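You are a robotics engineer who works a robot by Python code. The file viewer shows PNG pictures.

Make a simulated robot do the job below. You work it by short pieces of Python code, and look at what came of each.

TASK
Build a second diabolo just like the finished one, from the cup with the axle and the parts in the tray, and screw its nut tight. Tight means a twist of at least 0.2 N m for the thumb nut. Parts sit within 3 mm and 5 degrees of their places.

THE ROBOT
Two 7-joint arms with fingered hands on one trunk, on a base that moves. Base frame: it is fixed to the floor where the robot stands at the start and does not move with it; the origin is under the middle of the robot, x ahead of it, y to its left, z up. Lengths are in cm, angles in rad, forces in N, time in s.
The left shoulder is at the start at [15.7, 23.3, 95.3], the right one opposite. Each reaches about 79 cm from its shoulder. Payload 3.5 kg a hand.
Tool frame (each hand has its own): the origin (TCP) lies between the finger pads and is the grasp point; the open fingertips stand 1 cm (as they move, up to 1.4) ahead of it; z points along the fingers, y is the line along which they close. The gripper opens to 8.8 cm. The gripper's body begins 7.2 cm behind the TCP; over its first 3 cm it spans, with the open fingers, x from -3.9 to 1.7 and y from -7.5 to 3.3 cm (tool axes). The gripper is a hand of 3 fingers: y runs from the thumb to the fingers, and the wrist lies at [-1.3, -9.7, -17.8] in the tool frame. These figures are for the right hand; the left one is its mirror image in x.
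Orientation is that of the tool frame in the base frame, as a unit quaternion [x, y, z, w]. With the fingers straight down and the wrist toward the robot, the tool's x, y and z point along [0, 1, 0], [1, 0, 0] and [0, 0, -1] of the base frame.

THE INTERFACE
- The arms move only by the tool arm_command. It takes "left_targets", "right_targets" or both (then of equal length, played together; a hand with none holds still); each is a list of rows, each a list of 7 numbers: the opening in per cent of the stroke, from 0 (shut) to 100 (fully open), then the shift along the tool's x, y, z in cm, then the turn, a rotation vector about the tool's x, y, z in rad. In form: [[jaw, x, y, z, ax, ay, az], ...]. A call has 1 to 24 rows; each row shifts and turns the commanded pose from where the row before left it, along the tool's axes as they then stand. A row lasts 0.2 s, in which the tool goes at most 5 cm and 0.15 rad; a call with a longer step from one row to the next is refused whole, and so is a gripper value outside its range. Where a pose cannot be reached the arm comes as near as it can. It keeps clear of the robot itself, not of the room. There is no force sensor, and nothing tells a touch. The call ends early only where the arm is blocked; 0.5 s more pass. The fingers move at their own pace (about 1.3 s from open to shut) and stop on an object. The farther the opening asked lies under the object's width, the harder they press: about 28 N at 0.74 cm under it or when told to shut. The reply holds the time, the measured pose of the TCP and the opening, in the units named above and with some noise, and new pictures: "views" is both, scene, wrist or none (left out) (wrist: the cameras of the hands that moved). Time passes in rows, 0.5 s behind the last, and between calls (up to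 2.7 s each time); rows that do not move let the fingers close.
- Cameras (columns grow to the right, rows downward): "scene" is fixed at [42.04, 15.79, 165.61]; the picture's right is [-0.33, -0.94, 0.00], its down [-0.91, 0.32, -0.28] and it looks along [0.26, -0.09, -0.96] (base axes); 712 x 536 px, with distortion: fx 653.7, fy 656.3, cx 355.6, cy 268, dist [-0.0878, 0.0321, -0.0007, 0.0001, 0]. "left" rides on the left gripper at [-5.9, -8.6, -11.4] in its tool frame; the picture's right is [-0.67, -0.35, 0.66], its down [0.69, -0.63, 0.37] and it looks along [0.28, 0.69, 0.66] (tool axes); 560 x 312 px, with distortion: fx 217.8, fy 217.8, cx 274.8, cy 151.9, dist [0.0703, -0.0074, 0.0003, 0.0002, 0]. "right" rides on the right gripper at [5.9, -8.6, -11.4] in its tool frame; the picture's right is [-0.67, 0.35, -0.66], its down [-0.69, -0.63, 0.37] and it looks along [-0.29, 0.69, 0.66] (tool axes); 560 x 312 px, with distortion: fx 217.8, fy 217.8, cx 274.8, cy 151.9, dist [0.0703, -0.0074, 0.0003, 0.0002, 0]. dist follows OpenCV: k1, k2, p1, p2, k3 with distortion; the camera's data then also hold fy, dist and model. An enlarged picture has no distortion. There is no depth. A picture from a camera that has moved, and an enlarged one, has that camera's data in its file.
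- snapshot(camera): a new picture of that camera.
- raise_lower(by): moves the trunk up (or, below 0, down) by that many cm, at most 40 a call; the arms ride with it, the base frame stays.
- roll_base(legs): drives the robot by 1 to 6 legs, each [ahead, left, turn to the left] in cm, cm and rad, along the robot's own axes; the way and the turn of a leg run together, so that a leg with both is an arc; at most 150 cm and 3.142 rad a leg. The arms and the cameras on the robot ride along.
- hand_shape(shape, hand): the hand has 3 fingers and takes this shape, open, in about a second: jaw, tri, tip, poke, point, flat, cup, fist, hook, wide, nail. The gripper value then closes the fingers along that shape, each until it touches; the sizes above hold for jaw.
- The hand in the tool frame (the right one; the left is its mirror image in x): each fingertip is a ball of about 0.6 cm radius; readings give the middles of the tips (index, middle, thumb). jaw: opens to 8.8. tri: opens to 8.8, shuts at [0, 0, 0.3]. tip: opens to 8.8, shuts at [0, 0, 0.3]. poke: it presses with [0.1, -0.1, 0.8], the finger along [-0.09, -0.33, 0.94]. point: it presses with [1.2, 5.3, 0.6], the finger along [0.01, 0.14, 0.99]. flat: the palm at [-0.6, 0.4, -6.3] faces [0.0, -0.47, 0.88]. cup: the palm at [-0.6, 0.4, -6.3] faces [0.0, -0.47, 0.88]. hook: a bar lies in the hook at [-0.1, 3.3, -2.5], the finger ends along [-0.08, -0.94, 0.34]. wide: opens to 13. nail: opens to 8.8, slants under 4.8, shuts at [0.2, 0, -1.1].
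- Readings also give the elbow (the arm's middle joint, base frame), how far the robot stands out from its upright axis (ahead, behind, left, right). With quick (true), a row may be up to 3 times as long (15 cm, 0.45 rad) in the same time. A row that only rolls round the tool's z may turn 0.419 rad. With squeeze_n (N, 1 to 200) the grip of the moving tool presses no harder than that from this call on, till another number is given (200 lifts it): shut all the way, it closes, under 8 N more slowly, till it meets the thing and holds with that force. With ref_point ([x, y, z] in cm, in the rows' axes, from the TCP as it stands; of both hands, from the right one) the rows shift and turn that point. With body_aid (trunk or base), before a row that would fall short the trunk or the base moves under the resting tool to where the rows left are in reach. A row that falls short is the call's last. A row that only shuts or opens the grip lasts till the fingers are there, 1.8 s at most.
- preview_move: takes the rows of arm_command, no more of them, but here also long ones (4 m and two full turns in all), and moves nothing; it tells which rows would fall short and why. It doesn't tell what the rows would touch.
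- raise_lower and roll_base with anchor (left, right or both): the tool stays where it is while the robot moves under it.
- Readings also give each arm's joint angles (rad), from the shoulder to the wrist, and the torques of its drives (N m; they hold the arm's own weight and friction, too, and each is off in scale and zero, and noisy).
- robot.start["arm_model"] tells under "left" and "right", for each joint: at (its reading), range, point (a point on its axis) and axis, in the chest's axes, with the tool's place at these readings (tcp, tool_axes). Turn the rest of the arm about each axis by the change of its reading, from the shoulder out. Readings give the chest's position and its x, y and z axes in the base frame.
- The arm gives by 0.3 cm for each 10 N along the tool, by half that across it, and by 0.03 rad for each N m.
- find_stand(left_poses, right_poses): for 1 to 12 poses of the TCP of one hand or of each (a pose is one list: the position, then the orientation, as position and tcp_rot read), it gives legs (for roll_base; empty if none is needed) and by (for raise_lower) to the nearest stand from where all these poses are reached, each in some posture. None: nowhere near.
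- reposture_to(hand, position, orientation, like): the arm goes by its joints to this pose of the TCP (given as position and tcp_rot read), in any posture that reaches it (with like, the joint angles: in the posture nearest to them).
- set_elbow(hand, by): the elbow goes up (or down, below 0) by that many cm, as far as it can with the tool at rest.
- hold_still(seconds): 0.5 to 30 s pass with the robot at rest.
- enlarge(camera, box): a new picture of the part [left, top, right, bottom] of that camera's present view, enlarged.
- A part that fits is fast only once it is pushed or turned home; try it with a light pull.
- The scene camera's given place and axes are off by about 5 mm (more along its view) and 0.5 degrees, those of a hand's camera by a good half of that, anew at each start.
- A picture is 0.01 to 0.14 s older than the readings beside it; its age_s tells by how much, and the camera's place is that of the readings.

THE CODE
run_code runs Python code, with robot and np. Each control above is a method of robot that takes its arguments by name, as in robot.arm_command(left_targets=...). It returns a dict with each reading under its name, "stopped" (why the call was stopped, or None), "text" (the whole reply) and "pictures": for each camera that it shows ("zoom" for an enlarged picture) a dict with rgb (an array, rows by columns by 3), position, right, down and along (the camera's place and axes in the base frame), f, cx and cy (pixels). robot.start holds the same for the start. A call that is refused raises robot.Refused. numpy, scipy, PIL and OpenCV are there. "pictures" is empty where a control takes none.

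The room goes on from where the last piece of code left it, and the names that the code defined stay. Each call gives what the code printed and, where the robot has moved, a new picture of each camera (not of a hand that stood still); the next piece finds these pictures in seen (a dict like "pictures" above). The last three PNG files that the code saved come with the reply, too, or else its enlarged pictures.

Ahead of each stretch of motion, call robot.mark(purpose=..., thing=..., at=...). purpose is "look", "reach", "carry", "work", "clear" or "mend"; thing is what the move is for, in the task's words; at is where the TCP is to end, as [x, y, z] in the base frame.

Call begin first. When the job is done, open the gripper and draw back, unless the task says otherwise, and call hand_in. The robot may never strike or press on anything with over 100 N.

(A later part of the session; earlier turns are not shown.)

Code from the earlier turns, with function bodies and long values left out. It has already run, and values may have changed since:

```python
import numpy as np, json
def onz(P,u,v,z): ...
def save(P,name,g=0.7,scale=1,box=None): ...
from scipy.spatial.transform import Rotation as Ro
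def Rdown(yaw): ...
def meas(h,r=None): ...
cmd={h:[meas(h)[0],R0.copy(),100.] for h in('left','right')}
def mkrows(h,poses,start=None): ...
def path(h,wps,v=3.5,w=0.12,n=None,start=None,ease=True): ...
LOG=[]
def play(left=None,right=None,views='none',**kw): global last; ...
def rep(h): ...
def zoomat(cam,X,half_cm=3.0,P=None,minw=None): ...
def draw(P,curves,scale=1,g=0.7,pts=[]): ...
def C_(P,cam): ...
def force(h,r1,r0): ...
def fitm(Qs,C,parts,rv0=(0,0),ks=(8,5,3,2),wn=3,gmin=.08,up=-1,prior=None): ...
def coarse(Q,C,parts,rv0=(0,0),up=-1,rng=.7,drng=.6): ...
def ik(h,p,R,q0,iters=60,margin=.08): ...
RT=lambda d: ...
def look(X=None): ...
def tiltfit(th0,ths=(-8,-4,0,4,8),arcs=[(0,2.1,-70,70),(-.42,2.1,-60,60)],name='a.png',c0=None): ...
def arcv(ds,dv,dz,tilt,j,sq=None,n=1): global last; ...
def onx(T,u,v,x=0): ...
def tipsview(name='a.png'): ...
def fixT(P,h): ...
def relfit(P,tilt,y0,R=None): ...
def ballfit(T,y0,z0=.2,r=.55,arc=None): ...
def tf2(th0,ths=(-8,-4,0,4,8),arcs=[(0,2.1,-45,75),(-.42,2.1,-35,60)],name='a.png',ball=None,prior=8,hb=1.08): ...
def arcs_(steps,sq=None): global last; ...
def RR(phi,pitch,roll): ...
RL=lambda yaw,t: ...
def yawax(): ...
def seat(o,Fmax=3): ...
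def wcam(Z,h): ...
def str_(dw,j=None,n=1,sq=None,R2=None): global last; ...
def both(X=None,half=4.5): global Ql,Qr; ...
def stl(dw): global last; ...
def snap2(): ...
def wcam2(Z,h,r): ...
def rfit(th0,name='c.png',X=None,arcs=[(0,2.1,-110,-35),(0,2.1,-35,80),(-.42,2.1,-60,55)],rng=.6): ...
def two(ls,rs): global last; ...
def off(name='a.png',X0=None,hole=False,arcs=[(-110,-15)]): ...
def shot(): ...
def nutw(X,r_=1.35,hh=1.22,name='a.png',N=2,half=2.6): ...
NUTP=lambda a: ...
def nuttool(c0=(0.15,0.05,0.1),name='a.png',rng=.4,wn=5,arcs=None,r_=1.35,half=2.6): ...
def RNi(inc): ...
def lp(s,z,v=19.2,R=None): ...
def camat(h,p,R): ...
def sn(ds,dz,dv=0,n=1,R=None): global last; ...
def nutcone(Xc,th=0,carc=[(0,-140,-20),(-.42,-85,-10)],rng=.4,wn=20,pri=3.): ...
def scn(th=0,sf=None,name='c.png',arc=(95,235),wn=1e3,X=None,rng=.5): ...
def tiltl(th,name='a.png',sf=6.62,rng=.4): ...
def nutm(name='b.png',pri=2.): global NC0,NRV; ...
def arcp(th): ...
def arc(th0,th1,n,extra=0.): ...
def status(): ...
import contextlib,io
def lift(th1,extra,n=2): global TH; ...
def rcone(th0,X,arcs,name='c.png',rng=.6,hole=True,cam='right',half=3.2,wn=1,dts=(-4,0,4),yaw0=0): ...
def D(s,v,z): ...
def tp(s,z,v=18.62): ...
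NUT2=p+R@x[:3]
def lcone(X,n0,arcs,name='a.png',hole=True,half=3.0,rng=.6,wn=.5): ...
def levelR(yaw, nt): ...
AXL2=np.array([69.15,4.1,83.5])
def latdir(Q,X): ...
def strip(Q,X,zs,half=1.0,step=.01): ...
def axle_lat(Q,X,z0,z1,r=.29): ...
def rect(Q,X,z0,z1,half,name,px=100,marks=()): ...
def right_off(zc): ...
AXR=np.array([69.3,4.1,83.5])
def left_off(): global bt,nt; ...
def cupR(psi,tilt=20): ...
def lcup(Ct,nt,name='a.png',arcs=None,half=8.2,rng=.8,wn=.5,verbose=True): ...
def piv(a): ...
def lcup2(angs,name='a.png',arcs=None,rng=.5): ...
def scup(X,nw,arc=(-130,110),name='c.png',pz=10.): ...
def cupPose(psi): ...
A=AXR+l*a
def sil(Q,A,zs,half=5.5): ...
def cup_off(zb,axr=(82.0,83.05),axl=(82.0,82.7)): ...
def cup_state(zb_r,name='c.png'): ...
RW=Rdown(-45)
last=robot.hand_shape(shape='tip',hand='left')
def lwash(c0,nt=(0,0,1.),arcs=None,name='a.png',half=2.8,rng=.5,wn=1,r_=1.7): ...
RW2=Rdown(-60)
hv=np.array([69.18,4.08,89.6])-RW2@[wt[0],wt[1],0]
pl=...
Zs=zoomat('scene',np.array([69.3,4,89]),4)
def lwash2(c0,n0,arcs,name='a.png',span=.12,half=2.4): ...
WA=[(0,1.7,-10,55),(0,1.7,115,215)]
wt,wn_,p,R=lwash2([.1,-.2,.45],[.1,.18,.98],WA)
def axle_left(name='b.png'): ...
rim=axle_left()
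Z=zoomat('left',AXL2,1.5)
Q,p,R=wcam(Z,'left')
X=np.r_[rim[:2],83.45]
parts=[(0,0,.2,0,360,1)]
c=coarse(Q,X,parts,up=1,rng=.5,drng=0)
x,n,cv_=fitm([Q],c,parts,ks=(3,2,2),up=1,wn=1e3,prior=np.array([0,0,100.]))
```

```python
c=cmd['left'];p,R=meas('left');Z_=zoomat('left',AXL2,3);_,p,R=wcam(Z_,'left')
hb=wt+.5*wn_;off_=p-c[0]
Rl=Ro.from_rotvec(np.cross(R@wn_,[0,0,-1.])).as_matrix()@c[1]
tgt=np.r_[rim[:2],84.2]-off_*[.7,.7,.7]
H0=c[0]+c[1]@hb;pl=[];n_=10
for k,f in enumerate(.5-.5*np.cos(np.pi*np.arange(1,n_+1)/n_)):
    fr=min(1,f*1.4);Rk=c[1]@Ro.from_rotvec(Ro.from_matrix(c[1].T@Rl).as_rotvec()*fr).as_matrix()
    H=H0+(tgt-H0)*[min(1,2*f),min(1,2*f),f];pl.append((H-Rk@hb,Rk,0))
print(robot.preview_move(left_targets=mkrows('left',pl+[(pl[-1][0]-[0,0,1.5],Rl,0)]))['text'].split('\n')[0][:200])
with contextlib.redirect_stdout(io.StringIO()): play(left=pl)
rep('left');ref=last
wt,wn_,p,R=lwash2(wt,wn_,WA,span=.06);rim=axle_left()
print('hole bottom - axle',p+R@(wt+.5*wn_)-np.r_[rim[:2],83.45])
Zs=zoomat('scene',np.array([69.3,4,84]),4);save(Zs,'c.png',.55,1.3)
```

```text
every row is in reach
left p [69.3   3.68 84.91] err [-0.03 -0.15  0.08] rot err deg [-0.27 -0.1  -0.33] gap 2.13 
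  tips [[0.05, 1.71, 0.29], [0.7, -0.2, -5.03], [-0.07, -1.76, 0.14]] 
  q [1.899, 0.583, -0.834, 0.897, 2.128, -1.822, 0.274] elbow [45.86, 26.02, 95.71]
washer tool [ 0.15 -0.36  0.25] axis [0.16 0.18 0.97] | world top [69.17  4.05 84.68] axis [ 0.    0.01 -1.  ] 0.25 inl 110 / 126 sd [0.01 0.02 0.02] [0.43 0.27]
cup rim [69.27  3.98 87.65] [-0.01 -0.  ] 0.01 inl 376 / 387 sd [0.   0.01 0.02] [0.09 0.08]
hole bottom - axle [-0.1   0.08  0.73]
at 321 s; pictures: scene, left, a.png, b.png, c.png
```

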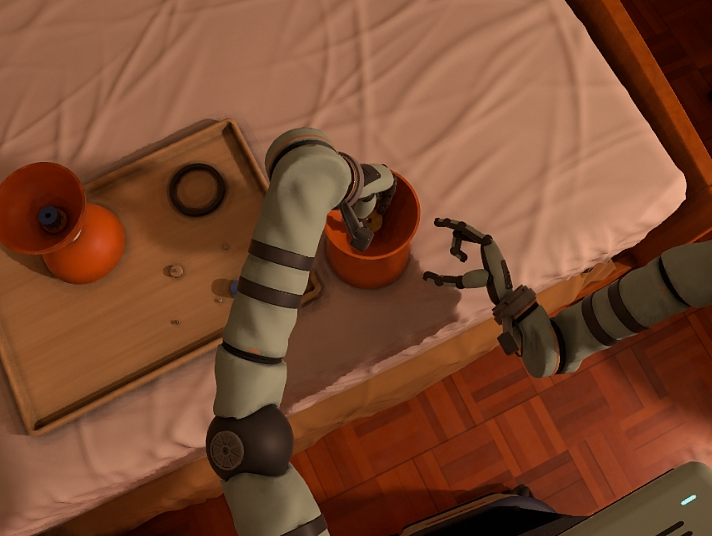

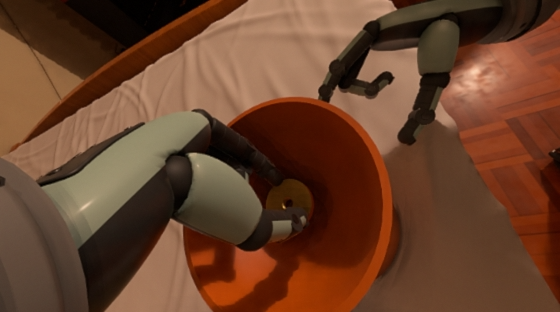

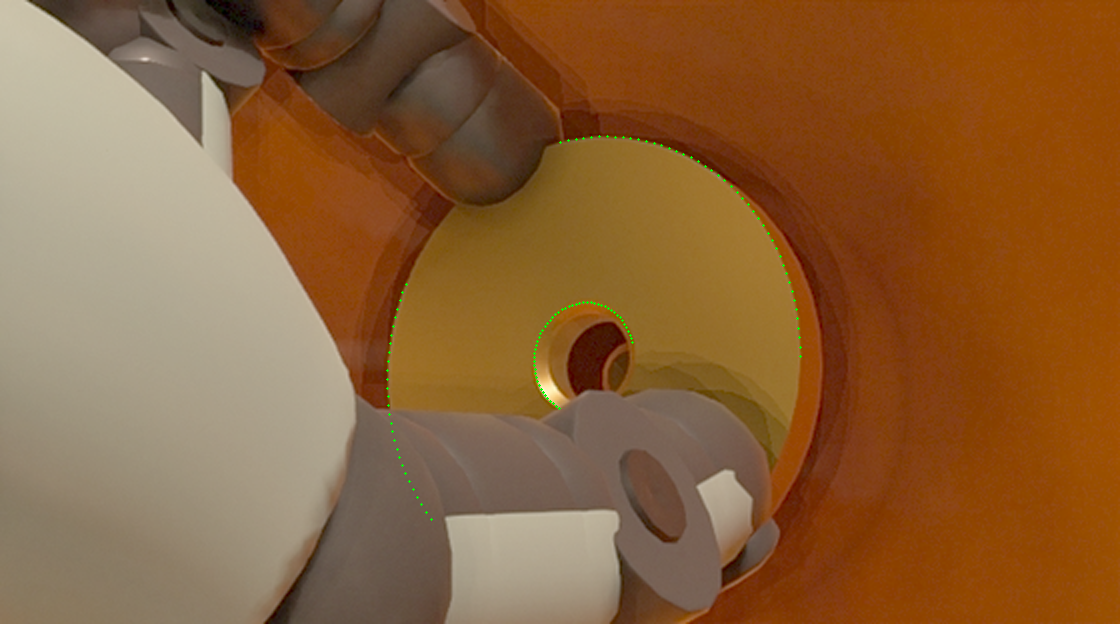

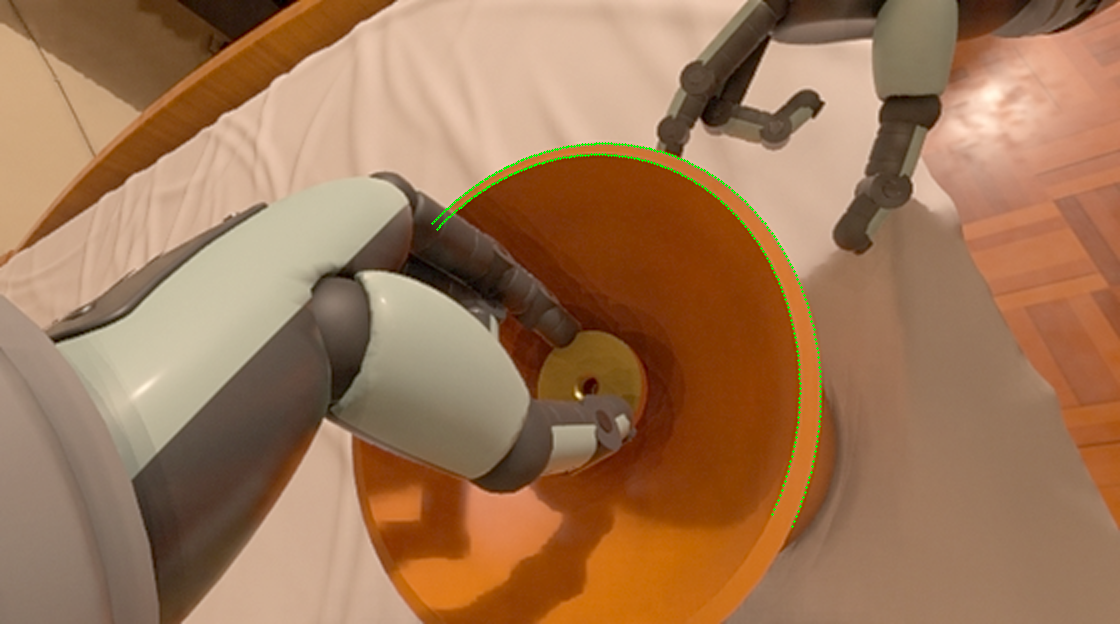

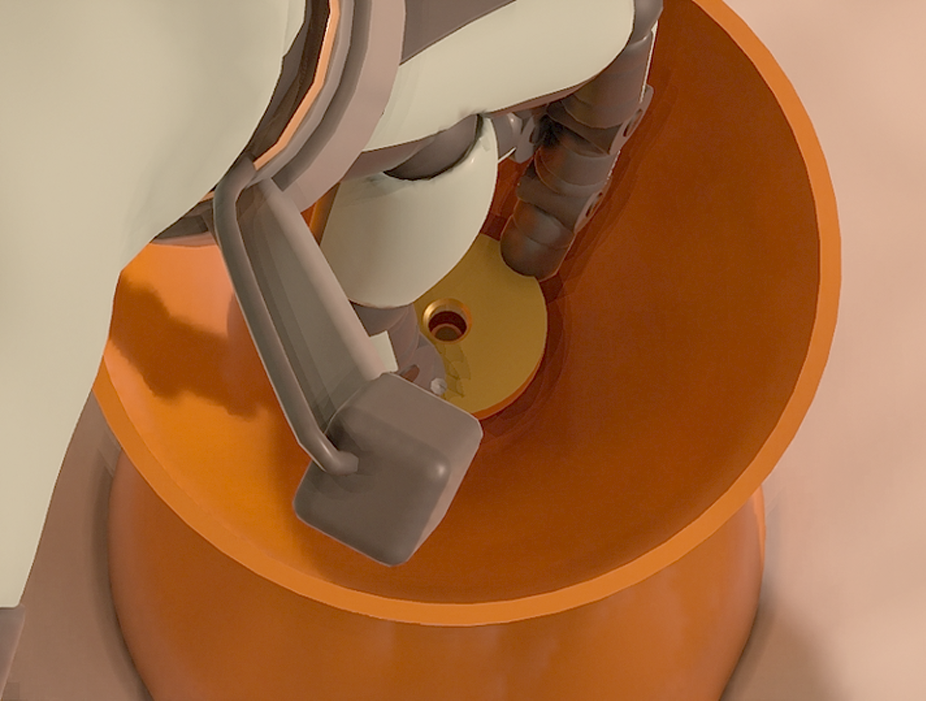

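```python
c=cmd['left']
with contextlib.redirect_stdout(io.StringIO()): play(left=[(c[0]+np.array([.11,-.07,-.5])*k,c[1],0) for k in (.25,.7,1)])
rep('left');ref=last
wt,wn_,p,R=lwash2(wt,wn_,WA,span=.03);rim=axle_left()
print('hole bottom - axle',p+R@(wt+.5*wn_)-np.r_[rim[:2],rim[2]-4.13])
Zs=zoomat('scene',np.array([69.4,4,84]),2,minw=22);save(Zs,'c.png',.5,1.3)
```

```text
left p [69.32  3.69 84.46] err [-0.12 -0.07  0.13] rot err deg [-0.27 -0.1  -0.33] gap 2.13 
  tips [[0.05, 1.71, 0.29], [0.7, -0.2, -5.03], [-0.07, -1.76, 0.14]] 
  q [1.894, 0.576, -0.833, 0.887, 2.119, -1.813, 0.26] elbow [45.93, 25.76, 95.64]
washer tool [ 0.15 -0.36  0.25] axis [0.17 0.17 0.97] | world top [69.23  4.14 84.21] axis [ 0.01  0.02 -1.  ] 0.25 inl 109 / 127 sd [0.01 0.02 0.02] [0.44 0.29]
cup rim [69.13  4.04 87.63] [ 0.01 -0.02] 0.01 inl 375 / 386 sd [0.   0.01 0.02] [0.09 0.09]
hole bottom - axle [0.1  0.11 0.21]
at 323 s; pictures: scene, left, a.png, b.png, c.png
```

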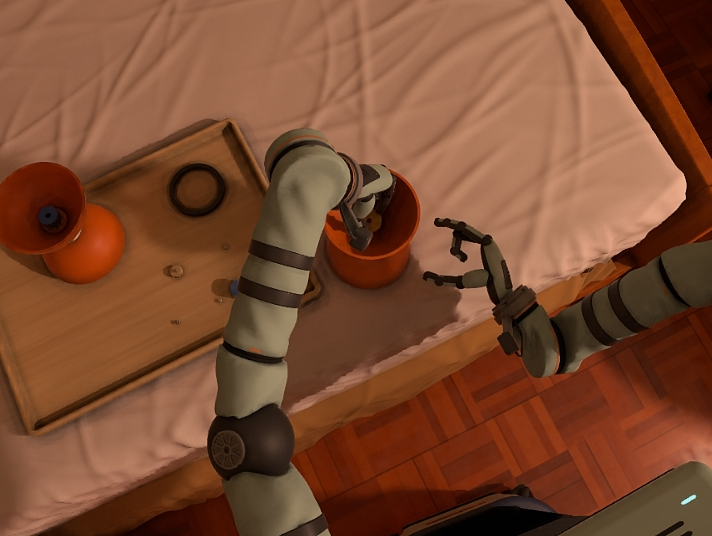

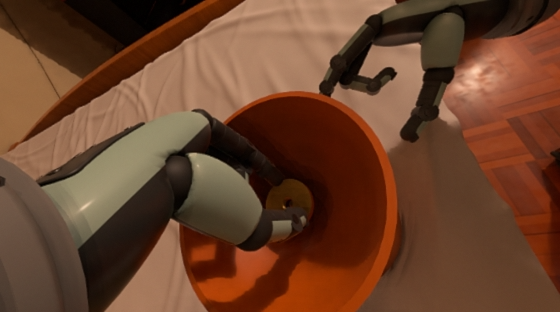

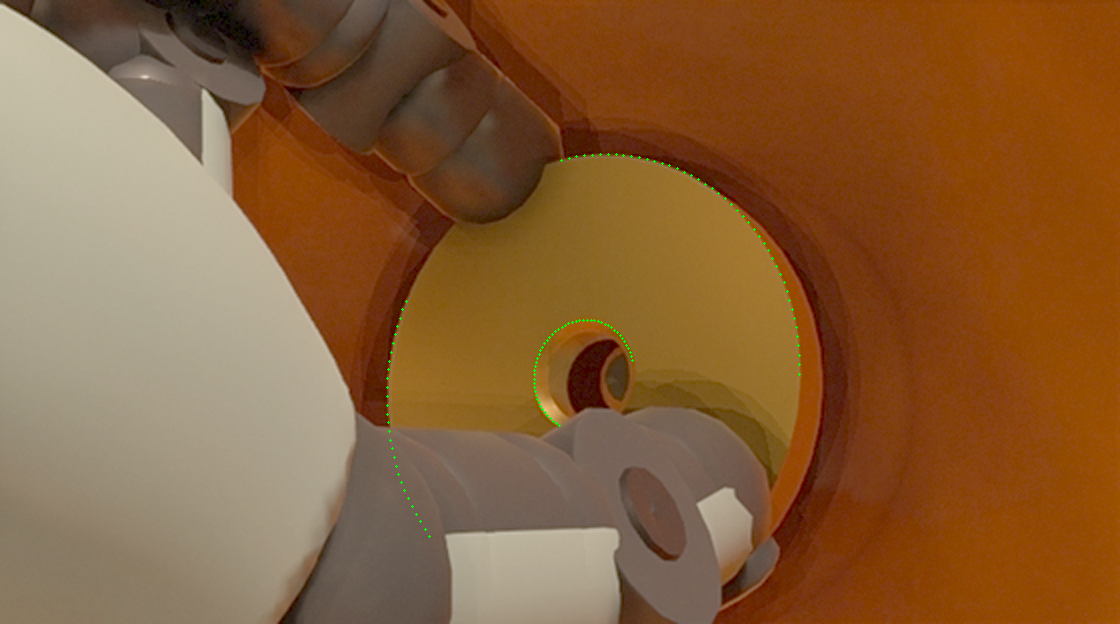

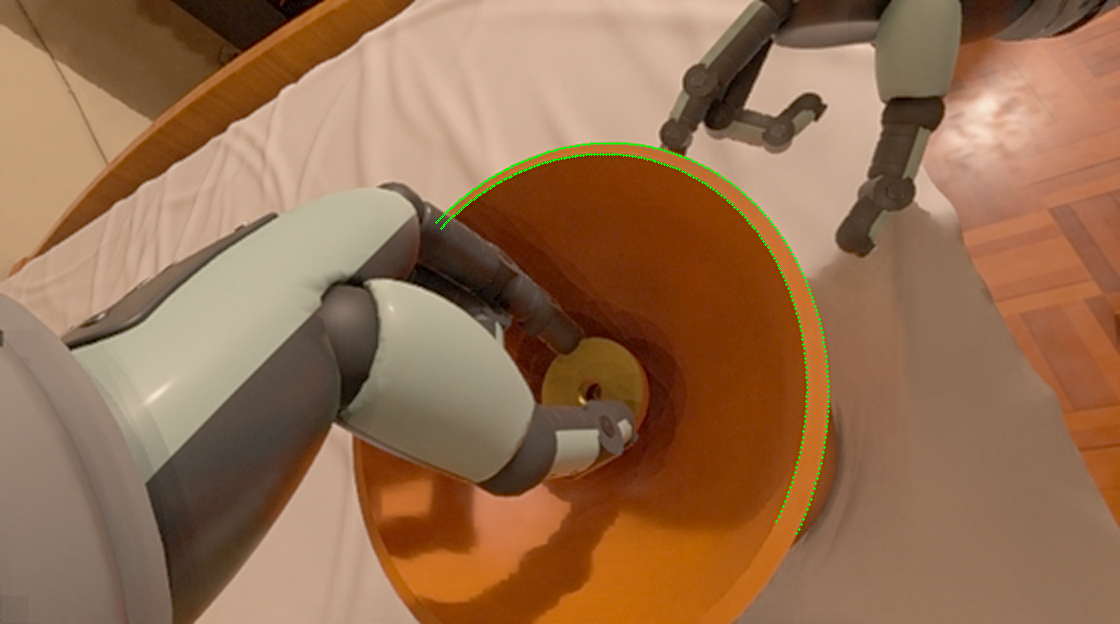

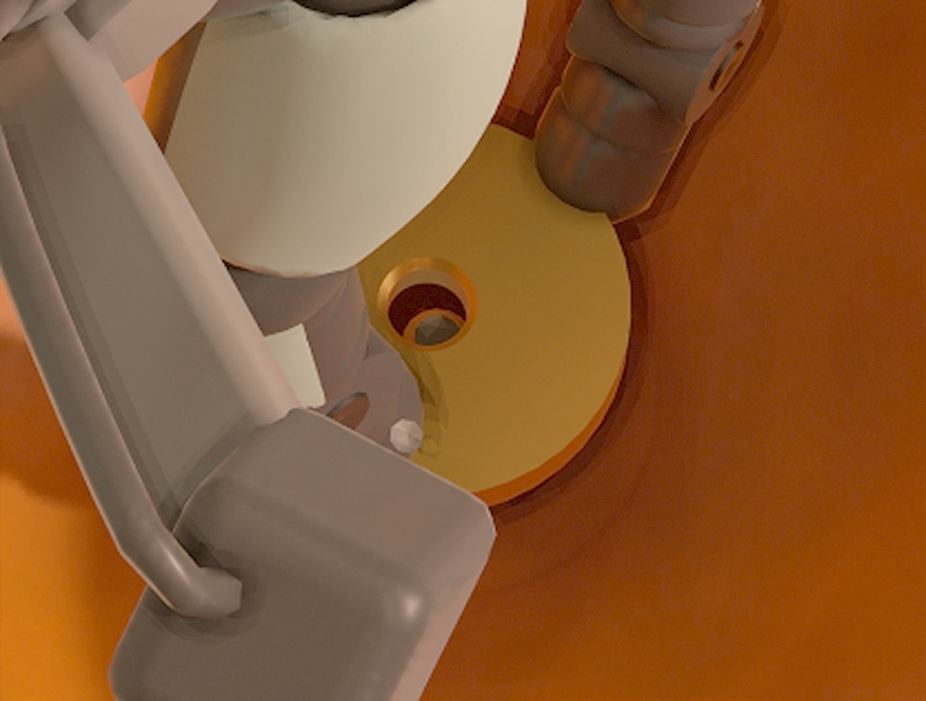

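```python
c=cmd['left'];d=np.array([-.07,-.07,0])
with contextlib.redirect_stdout(io.StringIO()): play(left=[(c[0]+d+[0,0,-z],c[1],0) for z in (.05,.22,.42,.6)])
rep('left');print(force('left',last,ref)[0])
wt,wn_,p,R=lwash2(wt,wn_,WA,span=.05)
Zs=zoomat('scene',np.array([69.4,4,84]),2,minw=22);save(Zs,'c.png',.5,1.3)
```

```text
left p [69.25  3.74 83.93] err [-0.12  0.05  0.2 ] rot err deg [-0.27 -0.1  -0.33] gap 2.13 
  tips [[0.0, 1.67, 0.45], [0.7, -0.2, -5.03], [-0.07, -1.76, 0.14]] 
  q [1.88, 0.578, -0.833, 0.899, 2.11, -1.803, 0.258] elbow [45.71, 26.09, 95.5]
[-0.04 -0.62 -0.35]
washer tool [ 0.16 -0.32  0.3 ] axis [0.16 0.18 0.97] | world top [69.22  4.04 83.67] axis [ 0.01  0.   -1.  ] 0.23 inl 113 / 127 sd [0.01 0.02 0.02] [0.39 0.27]
at 324 s; pictures: scene, left, a.png, c.png
```

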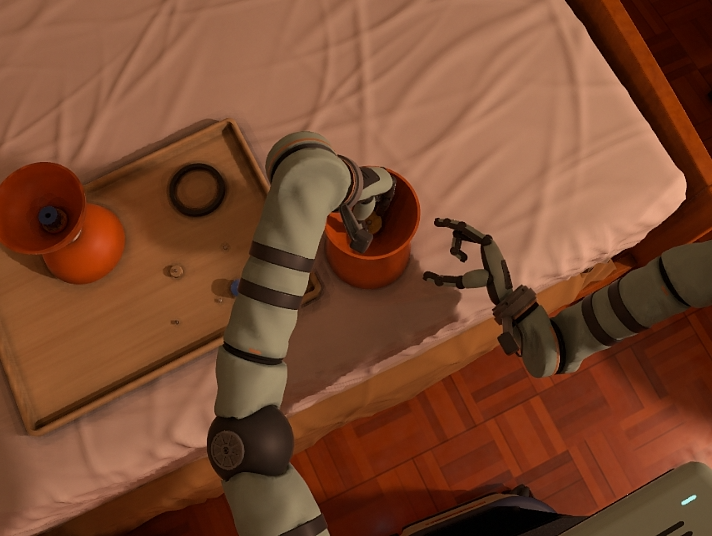

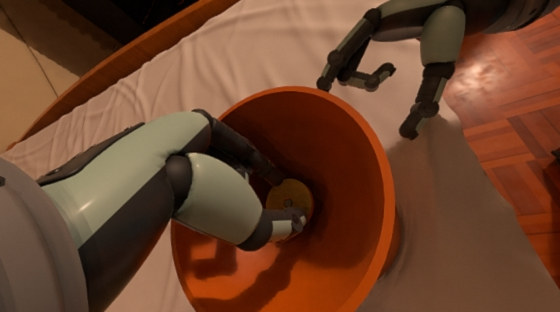

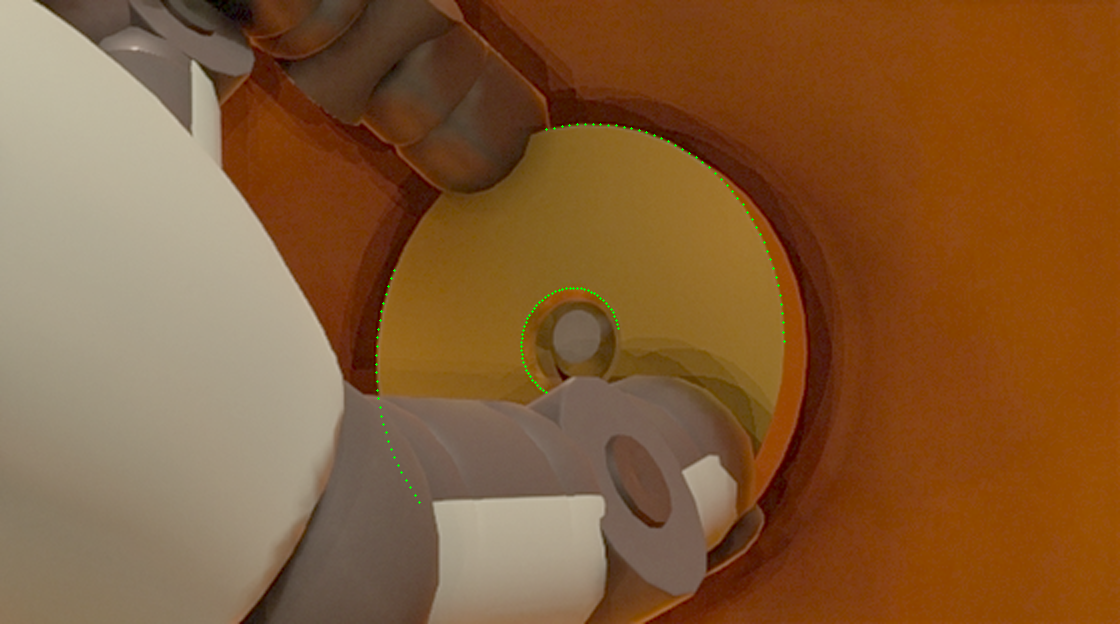

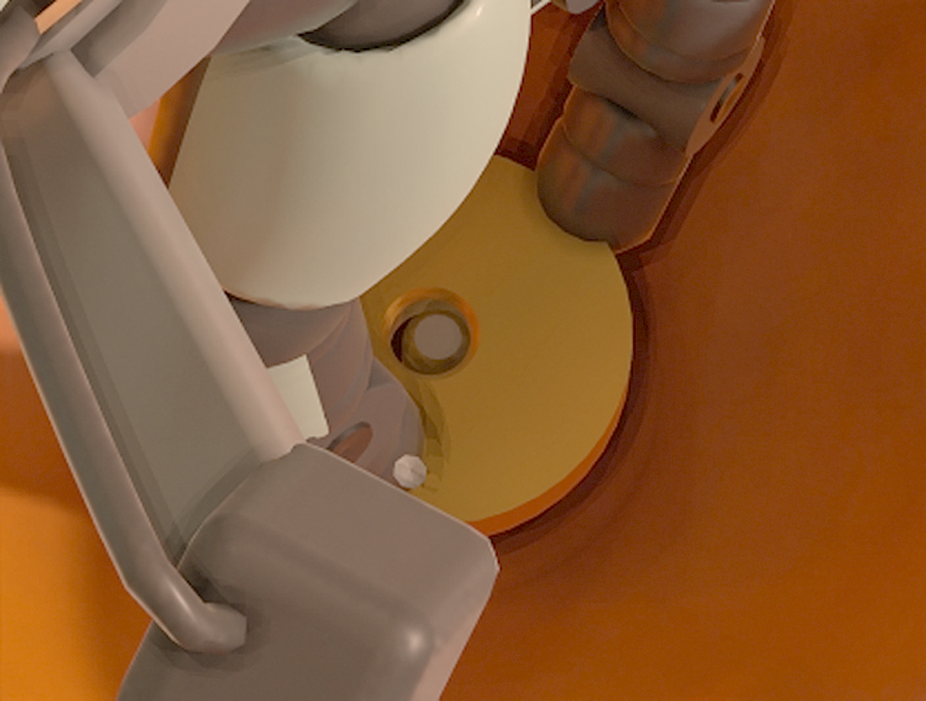

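```python
c=cmd['left']
robot.mark(purpose='clear',thing='washer',at=(c[0]+[0,0,6]).tolist())
with contextlib.redirect_stdout(io.StringIO()): play(left=[(c[0],c[1],37)])
rep('left');print(force('left',last,ref)[0])
Z=zoomat('left',np.r_[AXL2[:2],83],2.8);save(Z,'a.png',.5,2)
Zs=zoomat('scene',np.array([69.4,4,84]),2,minw=22);save(Zs,'c.png',.5,1.3)
```

```text
left p [69.26  3.77 83.96] err [-0.11  0.08  0.23] rot err deg [-0.27 -0.1  -0.33] gap 3.12 
  tips [[-0.01, 2.21, 0.45], [0.66, -0.32, -4.31], [-0.03, -2.33, 0.19]] 
  q [1.881, 0.578, -0.833, 0.897, 2.11, -1.803, 0.258] elbow [45.71, 26.09, 95.5]
[-0.19  0.25  0.41]
at 325 s; pictures: scene, left, a.png, c.png
```

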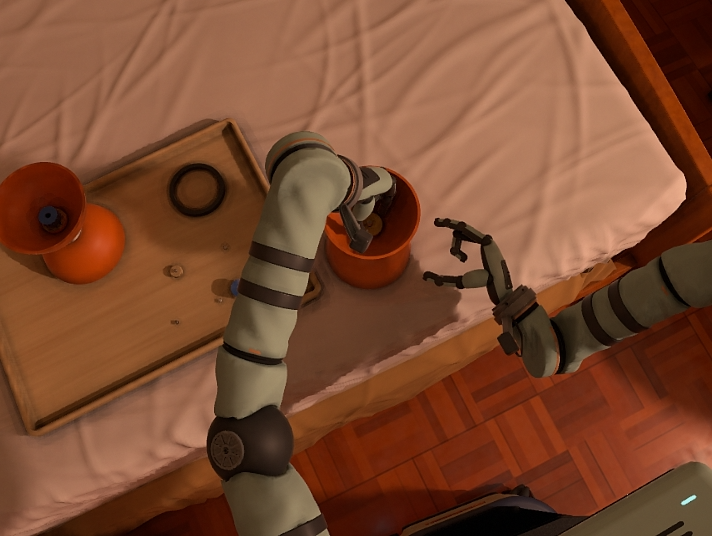

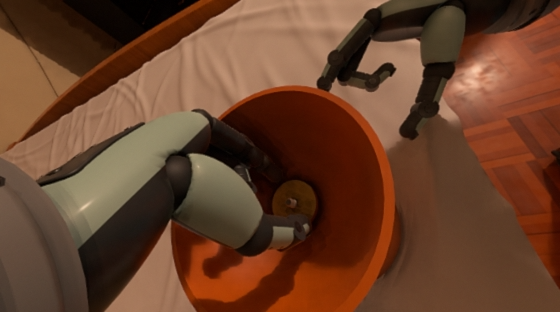

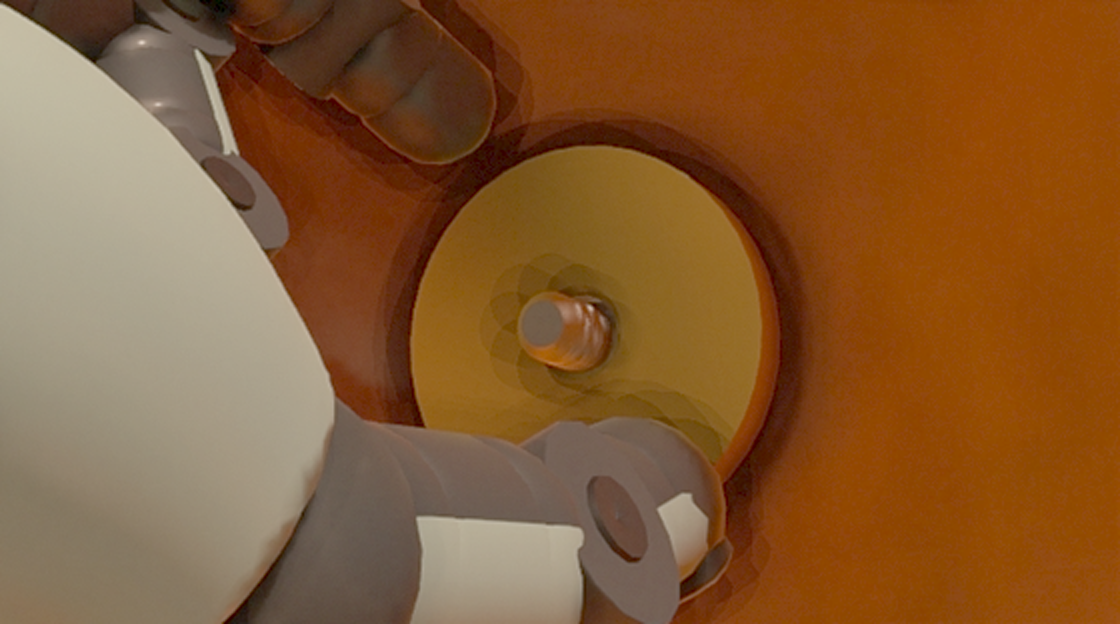

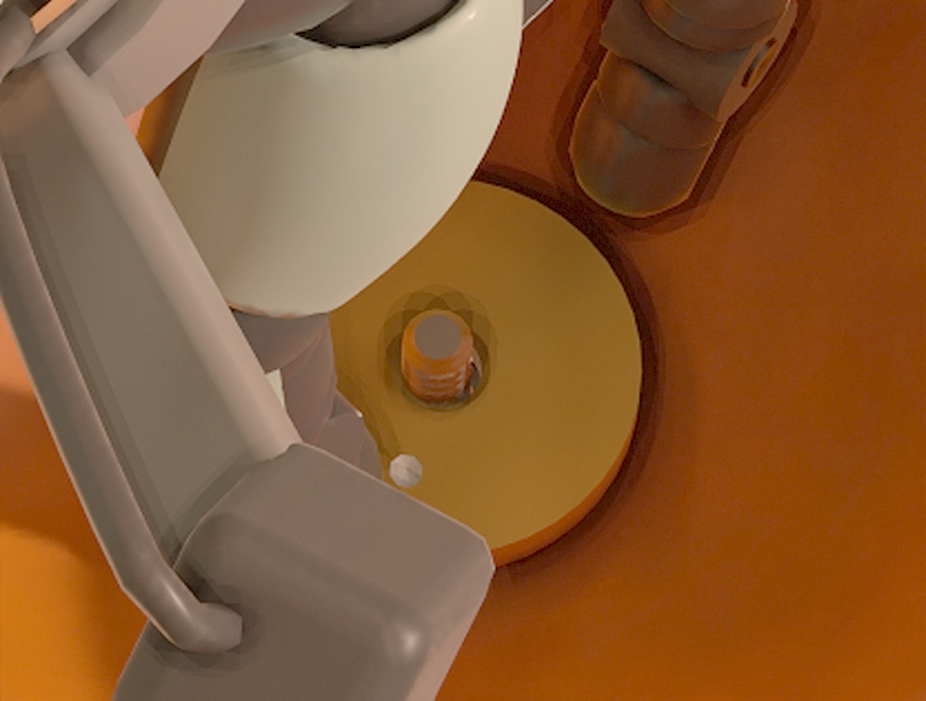

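```python
p,R=meas('left')
WA0=[(0,1.7,-10,225)]
w2,n2,p,R=lwash2(R.T@(np.r_[69.2,4.05,82.7]-p),R.T@[0,0,-1.],WA0,span=.02,half=2.6);rim=axle_left();print('washer top below rim',rim[2]-(p+R@w2)[2])
G=np.array([69.2,4.05,84.3])
for sgn in (1,-1):
    wp=[(G,Rdown(-60),40)]+[(G,Rdown(-60+sgn*10*k),40) for k in range(1,24)]
    r=robot.preview_move(left_targets=mkrows('left',wp));print(sgn,r['text'][:420],'\n')
q=np.array(last['left_joint angles'])
for yaw in range(-60,151,15):
    q,e=ik('left',G,Rdown(yaw),q);print(yaw,np.round(q,2),round(e,2))
q=np.array(last['left_joint angles'])
for yaw in range(-60,-181,-15):
    q,e=ik('left',G,Rdown(yaw),q);print(yaw,np.round(q,2),round(e,2))
```

```text
washer tool [ 0.21 -0.06  1.13] axis [0.16 0.18 0.97] | world top [69.21  3.94 82.83] axis [ 0.    0.01 -1.  ] 0.18 inl 127 / 155 sd [0.01 0.02 0.02] [0.25 0.29]
cup rim [69.17  3.95 87.74] [ 0.01 -0.  ] 0.01 inl 380 / 387 sd [0.   0.01 0.01] [0.09 0.08]
washer top below rim 4.905782877709768
1 left hand would fall short: row 16, 17, 18, 19, 20, 21, 22, 23, 24 (row 16: joint 7 at its end (1 is at the shoulder); short by 0.0 cm and 0.122 rad; no clear posture reaches the last pose from here; it does with the base 20.0 cm ahead and 0.0 to the left; with body_aid the robot looks for a place from which the rows are in reach)
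left fingertips at the last pose, as now bent (base frame): [[66.9, 4.4, 84.0], [69.3,  

-1 left hand would fall short: row 7, 8, 9, 10, 11, 12, 13, 14, 15, 16, 17, 18, 19, 20, 21, 22, 23, 24 (row 7: the arm is stretched; short by 0.1 cm and 0.175 rad; another posture of the arm reaches the last pose; with body_aid the robot looks for a place from which the rows are in reach)
left fingertips at the last pose, as now bent (base frame): [[69.9, 6.1, 84.0], [68.4, 4.0, 88.7], [68.3, 1.9, 84.2]] 

-60 [ 1.74  0.7  -0.75  1.23  1.89 -1.57  0.24] 0.0
-45 [ 1.74  0.73 -0.81  1.35  1.72 -1.53  0.58] 0.0
-30 [ 1.77  0.75 -0.87  1.43  1.59 -1.58  0.95] 0.0
-15 [ 1.81  0.74 -0.94  1.46  1.52 -1.69  1.31] 0.0
0 [ 1.87  0.7  -1.02  1.45  1.52 -1.84  1.66] 0.0
15 [ 1.94  0.65 -1.11  1.39  1.59 -2.    2.  ] 0.0
30 [ 2.01  0.59 -1.2   1.29  1.71 -2.15  2.31] 0.0
45 [ 2.09  0.51 -1.3   1.14  1.88 -2.27  2.6 ] 0.0
60 [ 2.15  0.42 -1.4   0.94  2.06 -2.38  2.83] 0.0
75 [ 2.27  0.28 -1.7   0.65  2.36 -2.35  2.92] 0.01
90 [ 2.24  0.02 -2.08  0.11  2.78 -2.46  2.92] 0.98
105 [ 2.22  0.08 -2.1   0.11  2.78 -2.37  2.92] 7.18
120 [ 2.19  0.14 -2.1   0.11  2.78 -2.29  2.92] 13.55
135 [ 2.15  0.2  -2.08  0.11  2.78 -2.21  2.92] 19.88
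150 [ 2.11  0.27 -2.04  0.11  2.78 -2.13  2.92] 26.11
-60 [ 1.74  0.7  -0.75  1.23  1.89 -1.57  0.24] 0.0
-75 [ 1.76  0.63 -0.69  1.06  2.05 -1.7  -0.06] 0.0
-90 [ 1.82  0.54 -0.65  0.84  2.2  -1.89 -0.33] 0.01
-105 [ 1.95  0.41 -0.61  0.47  2.31 -2.13 -0.6 ] 0.02
-120 [ 2.05  0.33 -0.63  0.19  2.43 -2.32 -0.83] 1.55
-135 [ 2.07  0.31 -0.74  0.19  2.63 -2.51 -0.9 ] 3.35
-150 [ 2.07  0.29 -0.73  0.19  2.78 -2.78 -0.9 ] 4.86
-165 [ 2.1   0.23 -0.86  0.14  2.78 -2.78 -1.17] 6.58
-180 [ 2.12  0.19 -1.01  0.11  2.78 -2.78 -1.45] 8.16
at 325 s; pictures: scene, a.png, b.png
```

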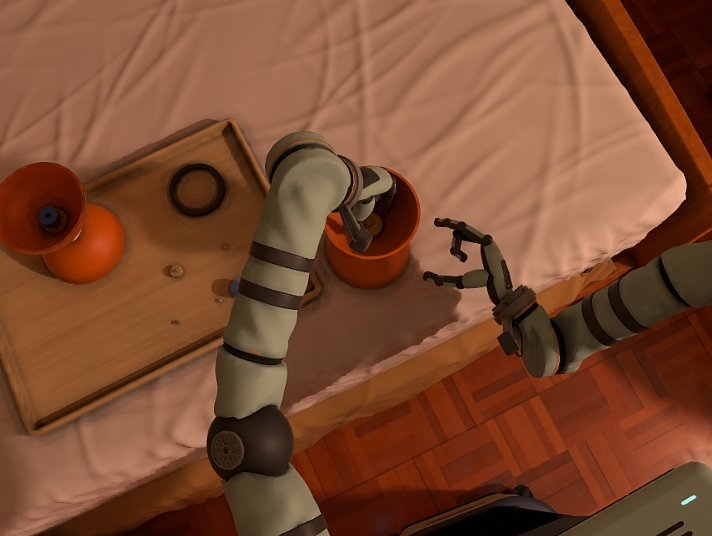

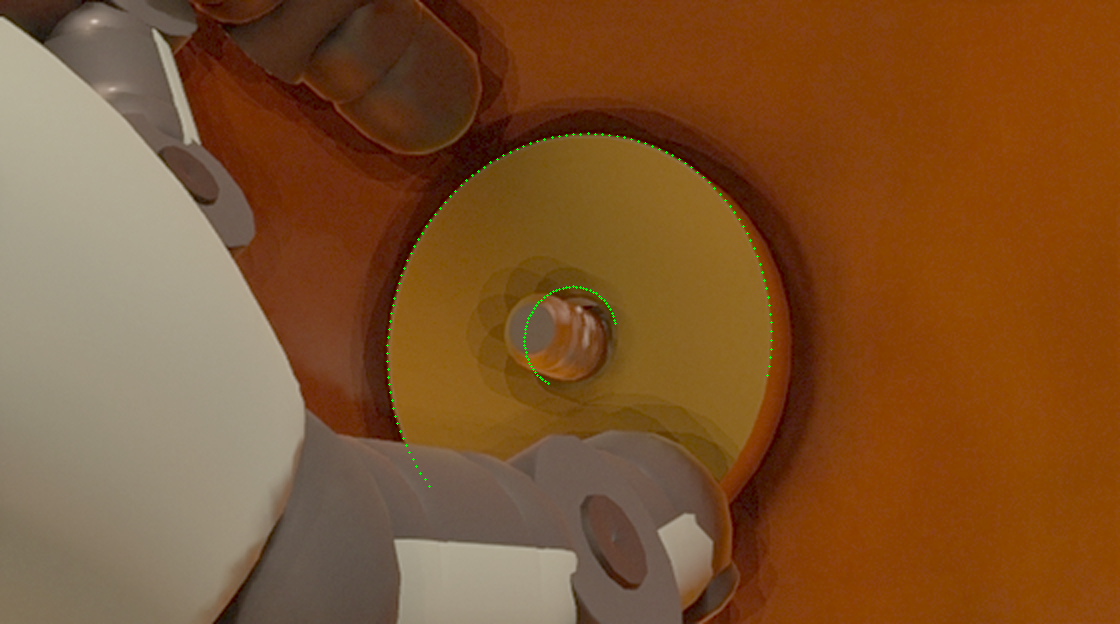

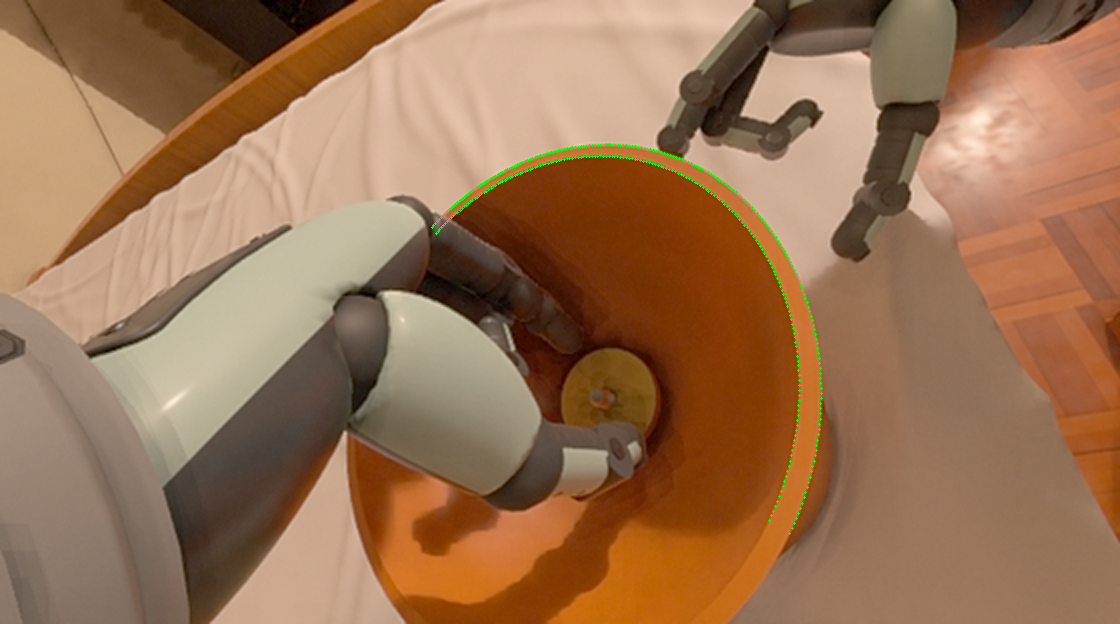

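```python
c=cmd['left'];RN2=Rdown(-45);hov=NUT2+[0,0,2.8]
Rm=c[1]@Ro.from_rotvec(Ro.from_matrix(c[1].T@RN2).as_rotvec()*.5).as_matrix()
pl=path('left',[(c[0]+[0,0,2.5],c[1],37),(c[0]+[0,1,6.2],Rm,37),(np.array([69.1,13,90.0]),RN2,37),(np.array([69.1,21.5,85]),RN2,60),(hov,RN2,60)],v=3.5)
print(len(pl),robot.preview_move(left_targets=mkrows('left',pl))['text'].split('\n')[0][:200])
robot.mark(purpose='reach',thing='thumb nut',at=(NUT2-[0,0,.35]).tolist())
with contextlib.redirect_stdout(io.StringIO()): play(left=pl,squeeze_n=28)
last=robot.hand_shape(shape='tri',hand='left');LOG.append(last);cmd['left'][2]=100
robot.mark(purpose='reach',thing='lower cup (to hold it while the nut is screwed)',at=[69.8,4.9,74.6])
last=robot.hand_shape(shape='wide',hand='right');LOG.append(last);cmd['right'][2]=100
rep('left');rep('right')
x1,Q1=nutw(NUT2)
Zs=zoomat('scene',np.array([69.4,4,84]),8);save(Zs,'c.png',.55,1.3)
```

```text
12 every row is in reach
left p [68.93 24.05 77.63] err [-0.18  0.21  0.11] rot err deg [-0.09  0.21 -0.08] gap 8.26 
  tips [[-0.67, 4.57, 0.34], [0.68, 5.0, 0.35], [0.06, -5.09, 0.06]] 
  q [1.393, 1.119, -0.658, 1.44, 1.901, -1.398, 0.147] elbow [37.32, 43.84, 89.99]
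right p [63.64 -3.58 79.49] err [-0.2  -0.02  0.19] rot err deg [ 0.14  0.01 -0.15] gap 12.71 
  tips [[0.58, 6.99, -1.24], [-0.88, 6.66, -0.85], [-0.13, -6.87, -1.11]] 
  q [2.147, 0.822, -2.248, 2.047, 0.133, -1.728, -2.129] elbow [44.23, -31.82, 101.27]
centre [69.21 23.51 75.26] tilt deg about x,y [0. 0.] res 0.0 inl 2 / 2 sd [0. 0. 0.] [2.86 2.86]
   tool [-0.18  0.5   2.42]
at 330 s; pictures: scene, right, left, a.png, c.png
```

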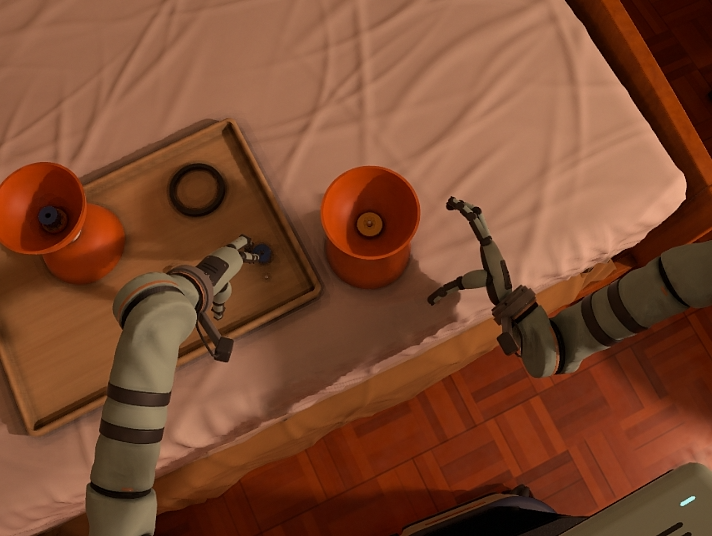

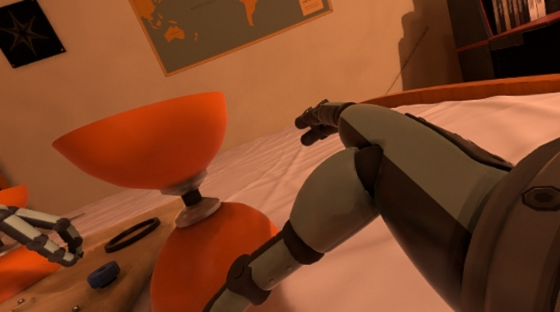

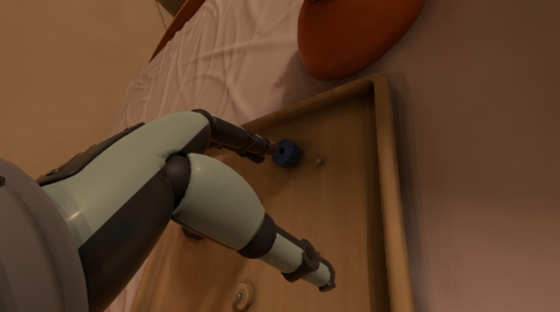

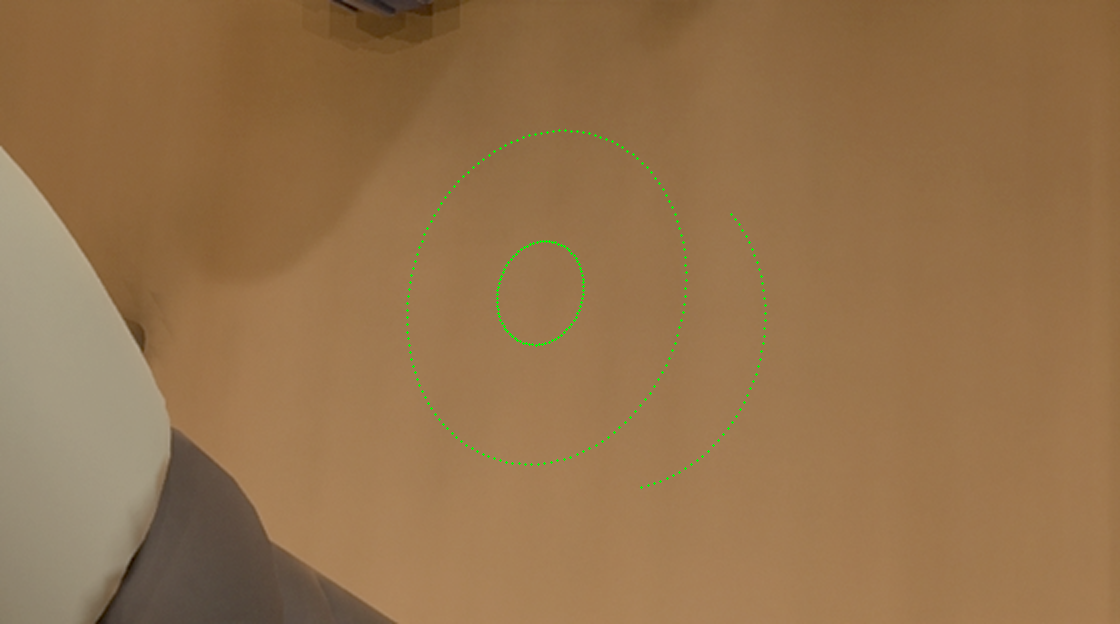

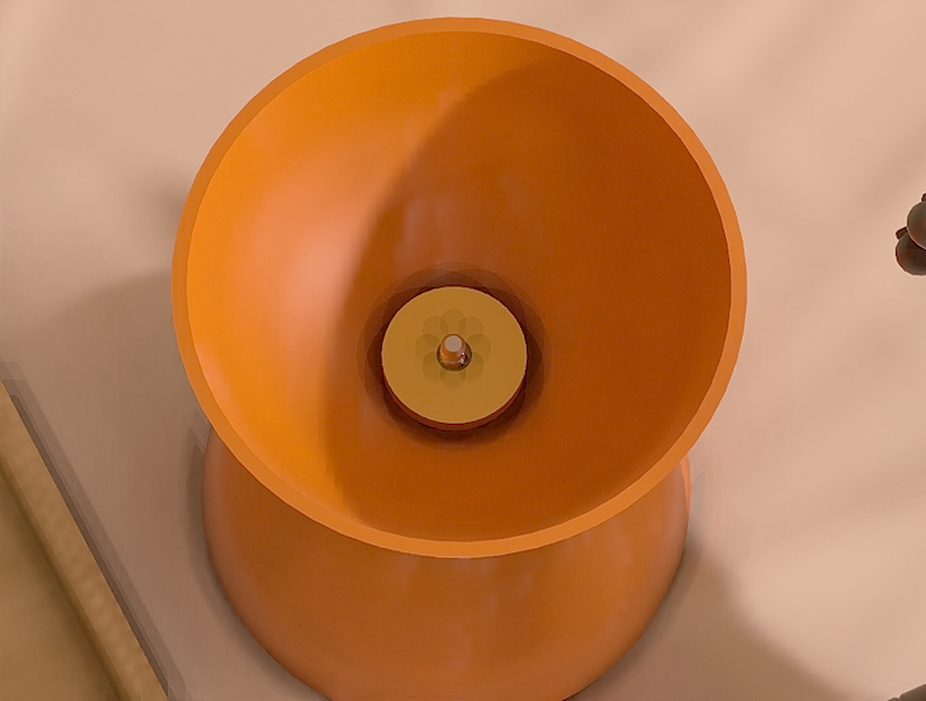

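```python
S=C_(robot.snapshot(camera='scene')['pictures']['scene'],'scene');X=onz(S,262,252,74.7);print(X)
Z=zoomat('left',X-[0,0,.5],3.5);save(Z,'b.png',.55,2)
Z=zoomat('right',X-[0,0,.5],4);save(Z,'c.png',.55,2)
Z=zoomat('left',X,2.6);Q,p,R=wcam(Z,'left');d=Q['position']-X;a=np.degrees(np.arctan2(d[1],d[0]))
parts=[(0,0,1.35,a-60,a+200,1),(0,0,.42,0,360,.7),(0,-1.25,1.35,a-60,a+60,1)]
c=coarse(Q,X,parts,up=1,rng=1.0,drng=.2);x,n,cv_=fitm([Q],c,parts,ks=(4,3,2,2),up=1,wn=10,prior=np.array([0,0,10.]));save(draw(Q,cv_[0],2,.55),'a.png',1)
NUT3=x[:3].copy()
```

```text
[73.37 19.31 74.7 ]
centre [73.14 19.32 74.8 ] tilt deg about x,y [2.19 0.76] res 0.26 inl 181 / 230 sd [0.02 0.01 0.02] [0.2  0.19]
at 330 s; pictures: b.png, c.png, a.png
```

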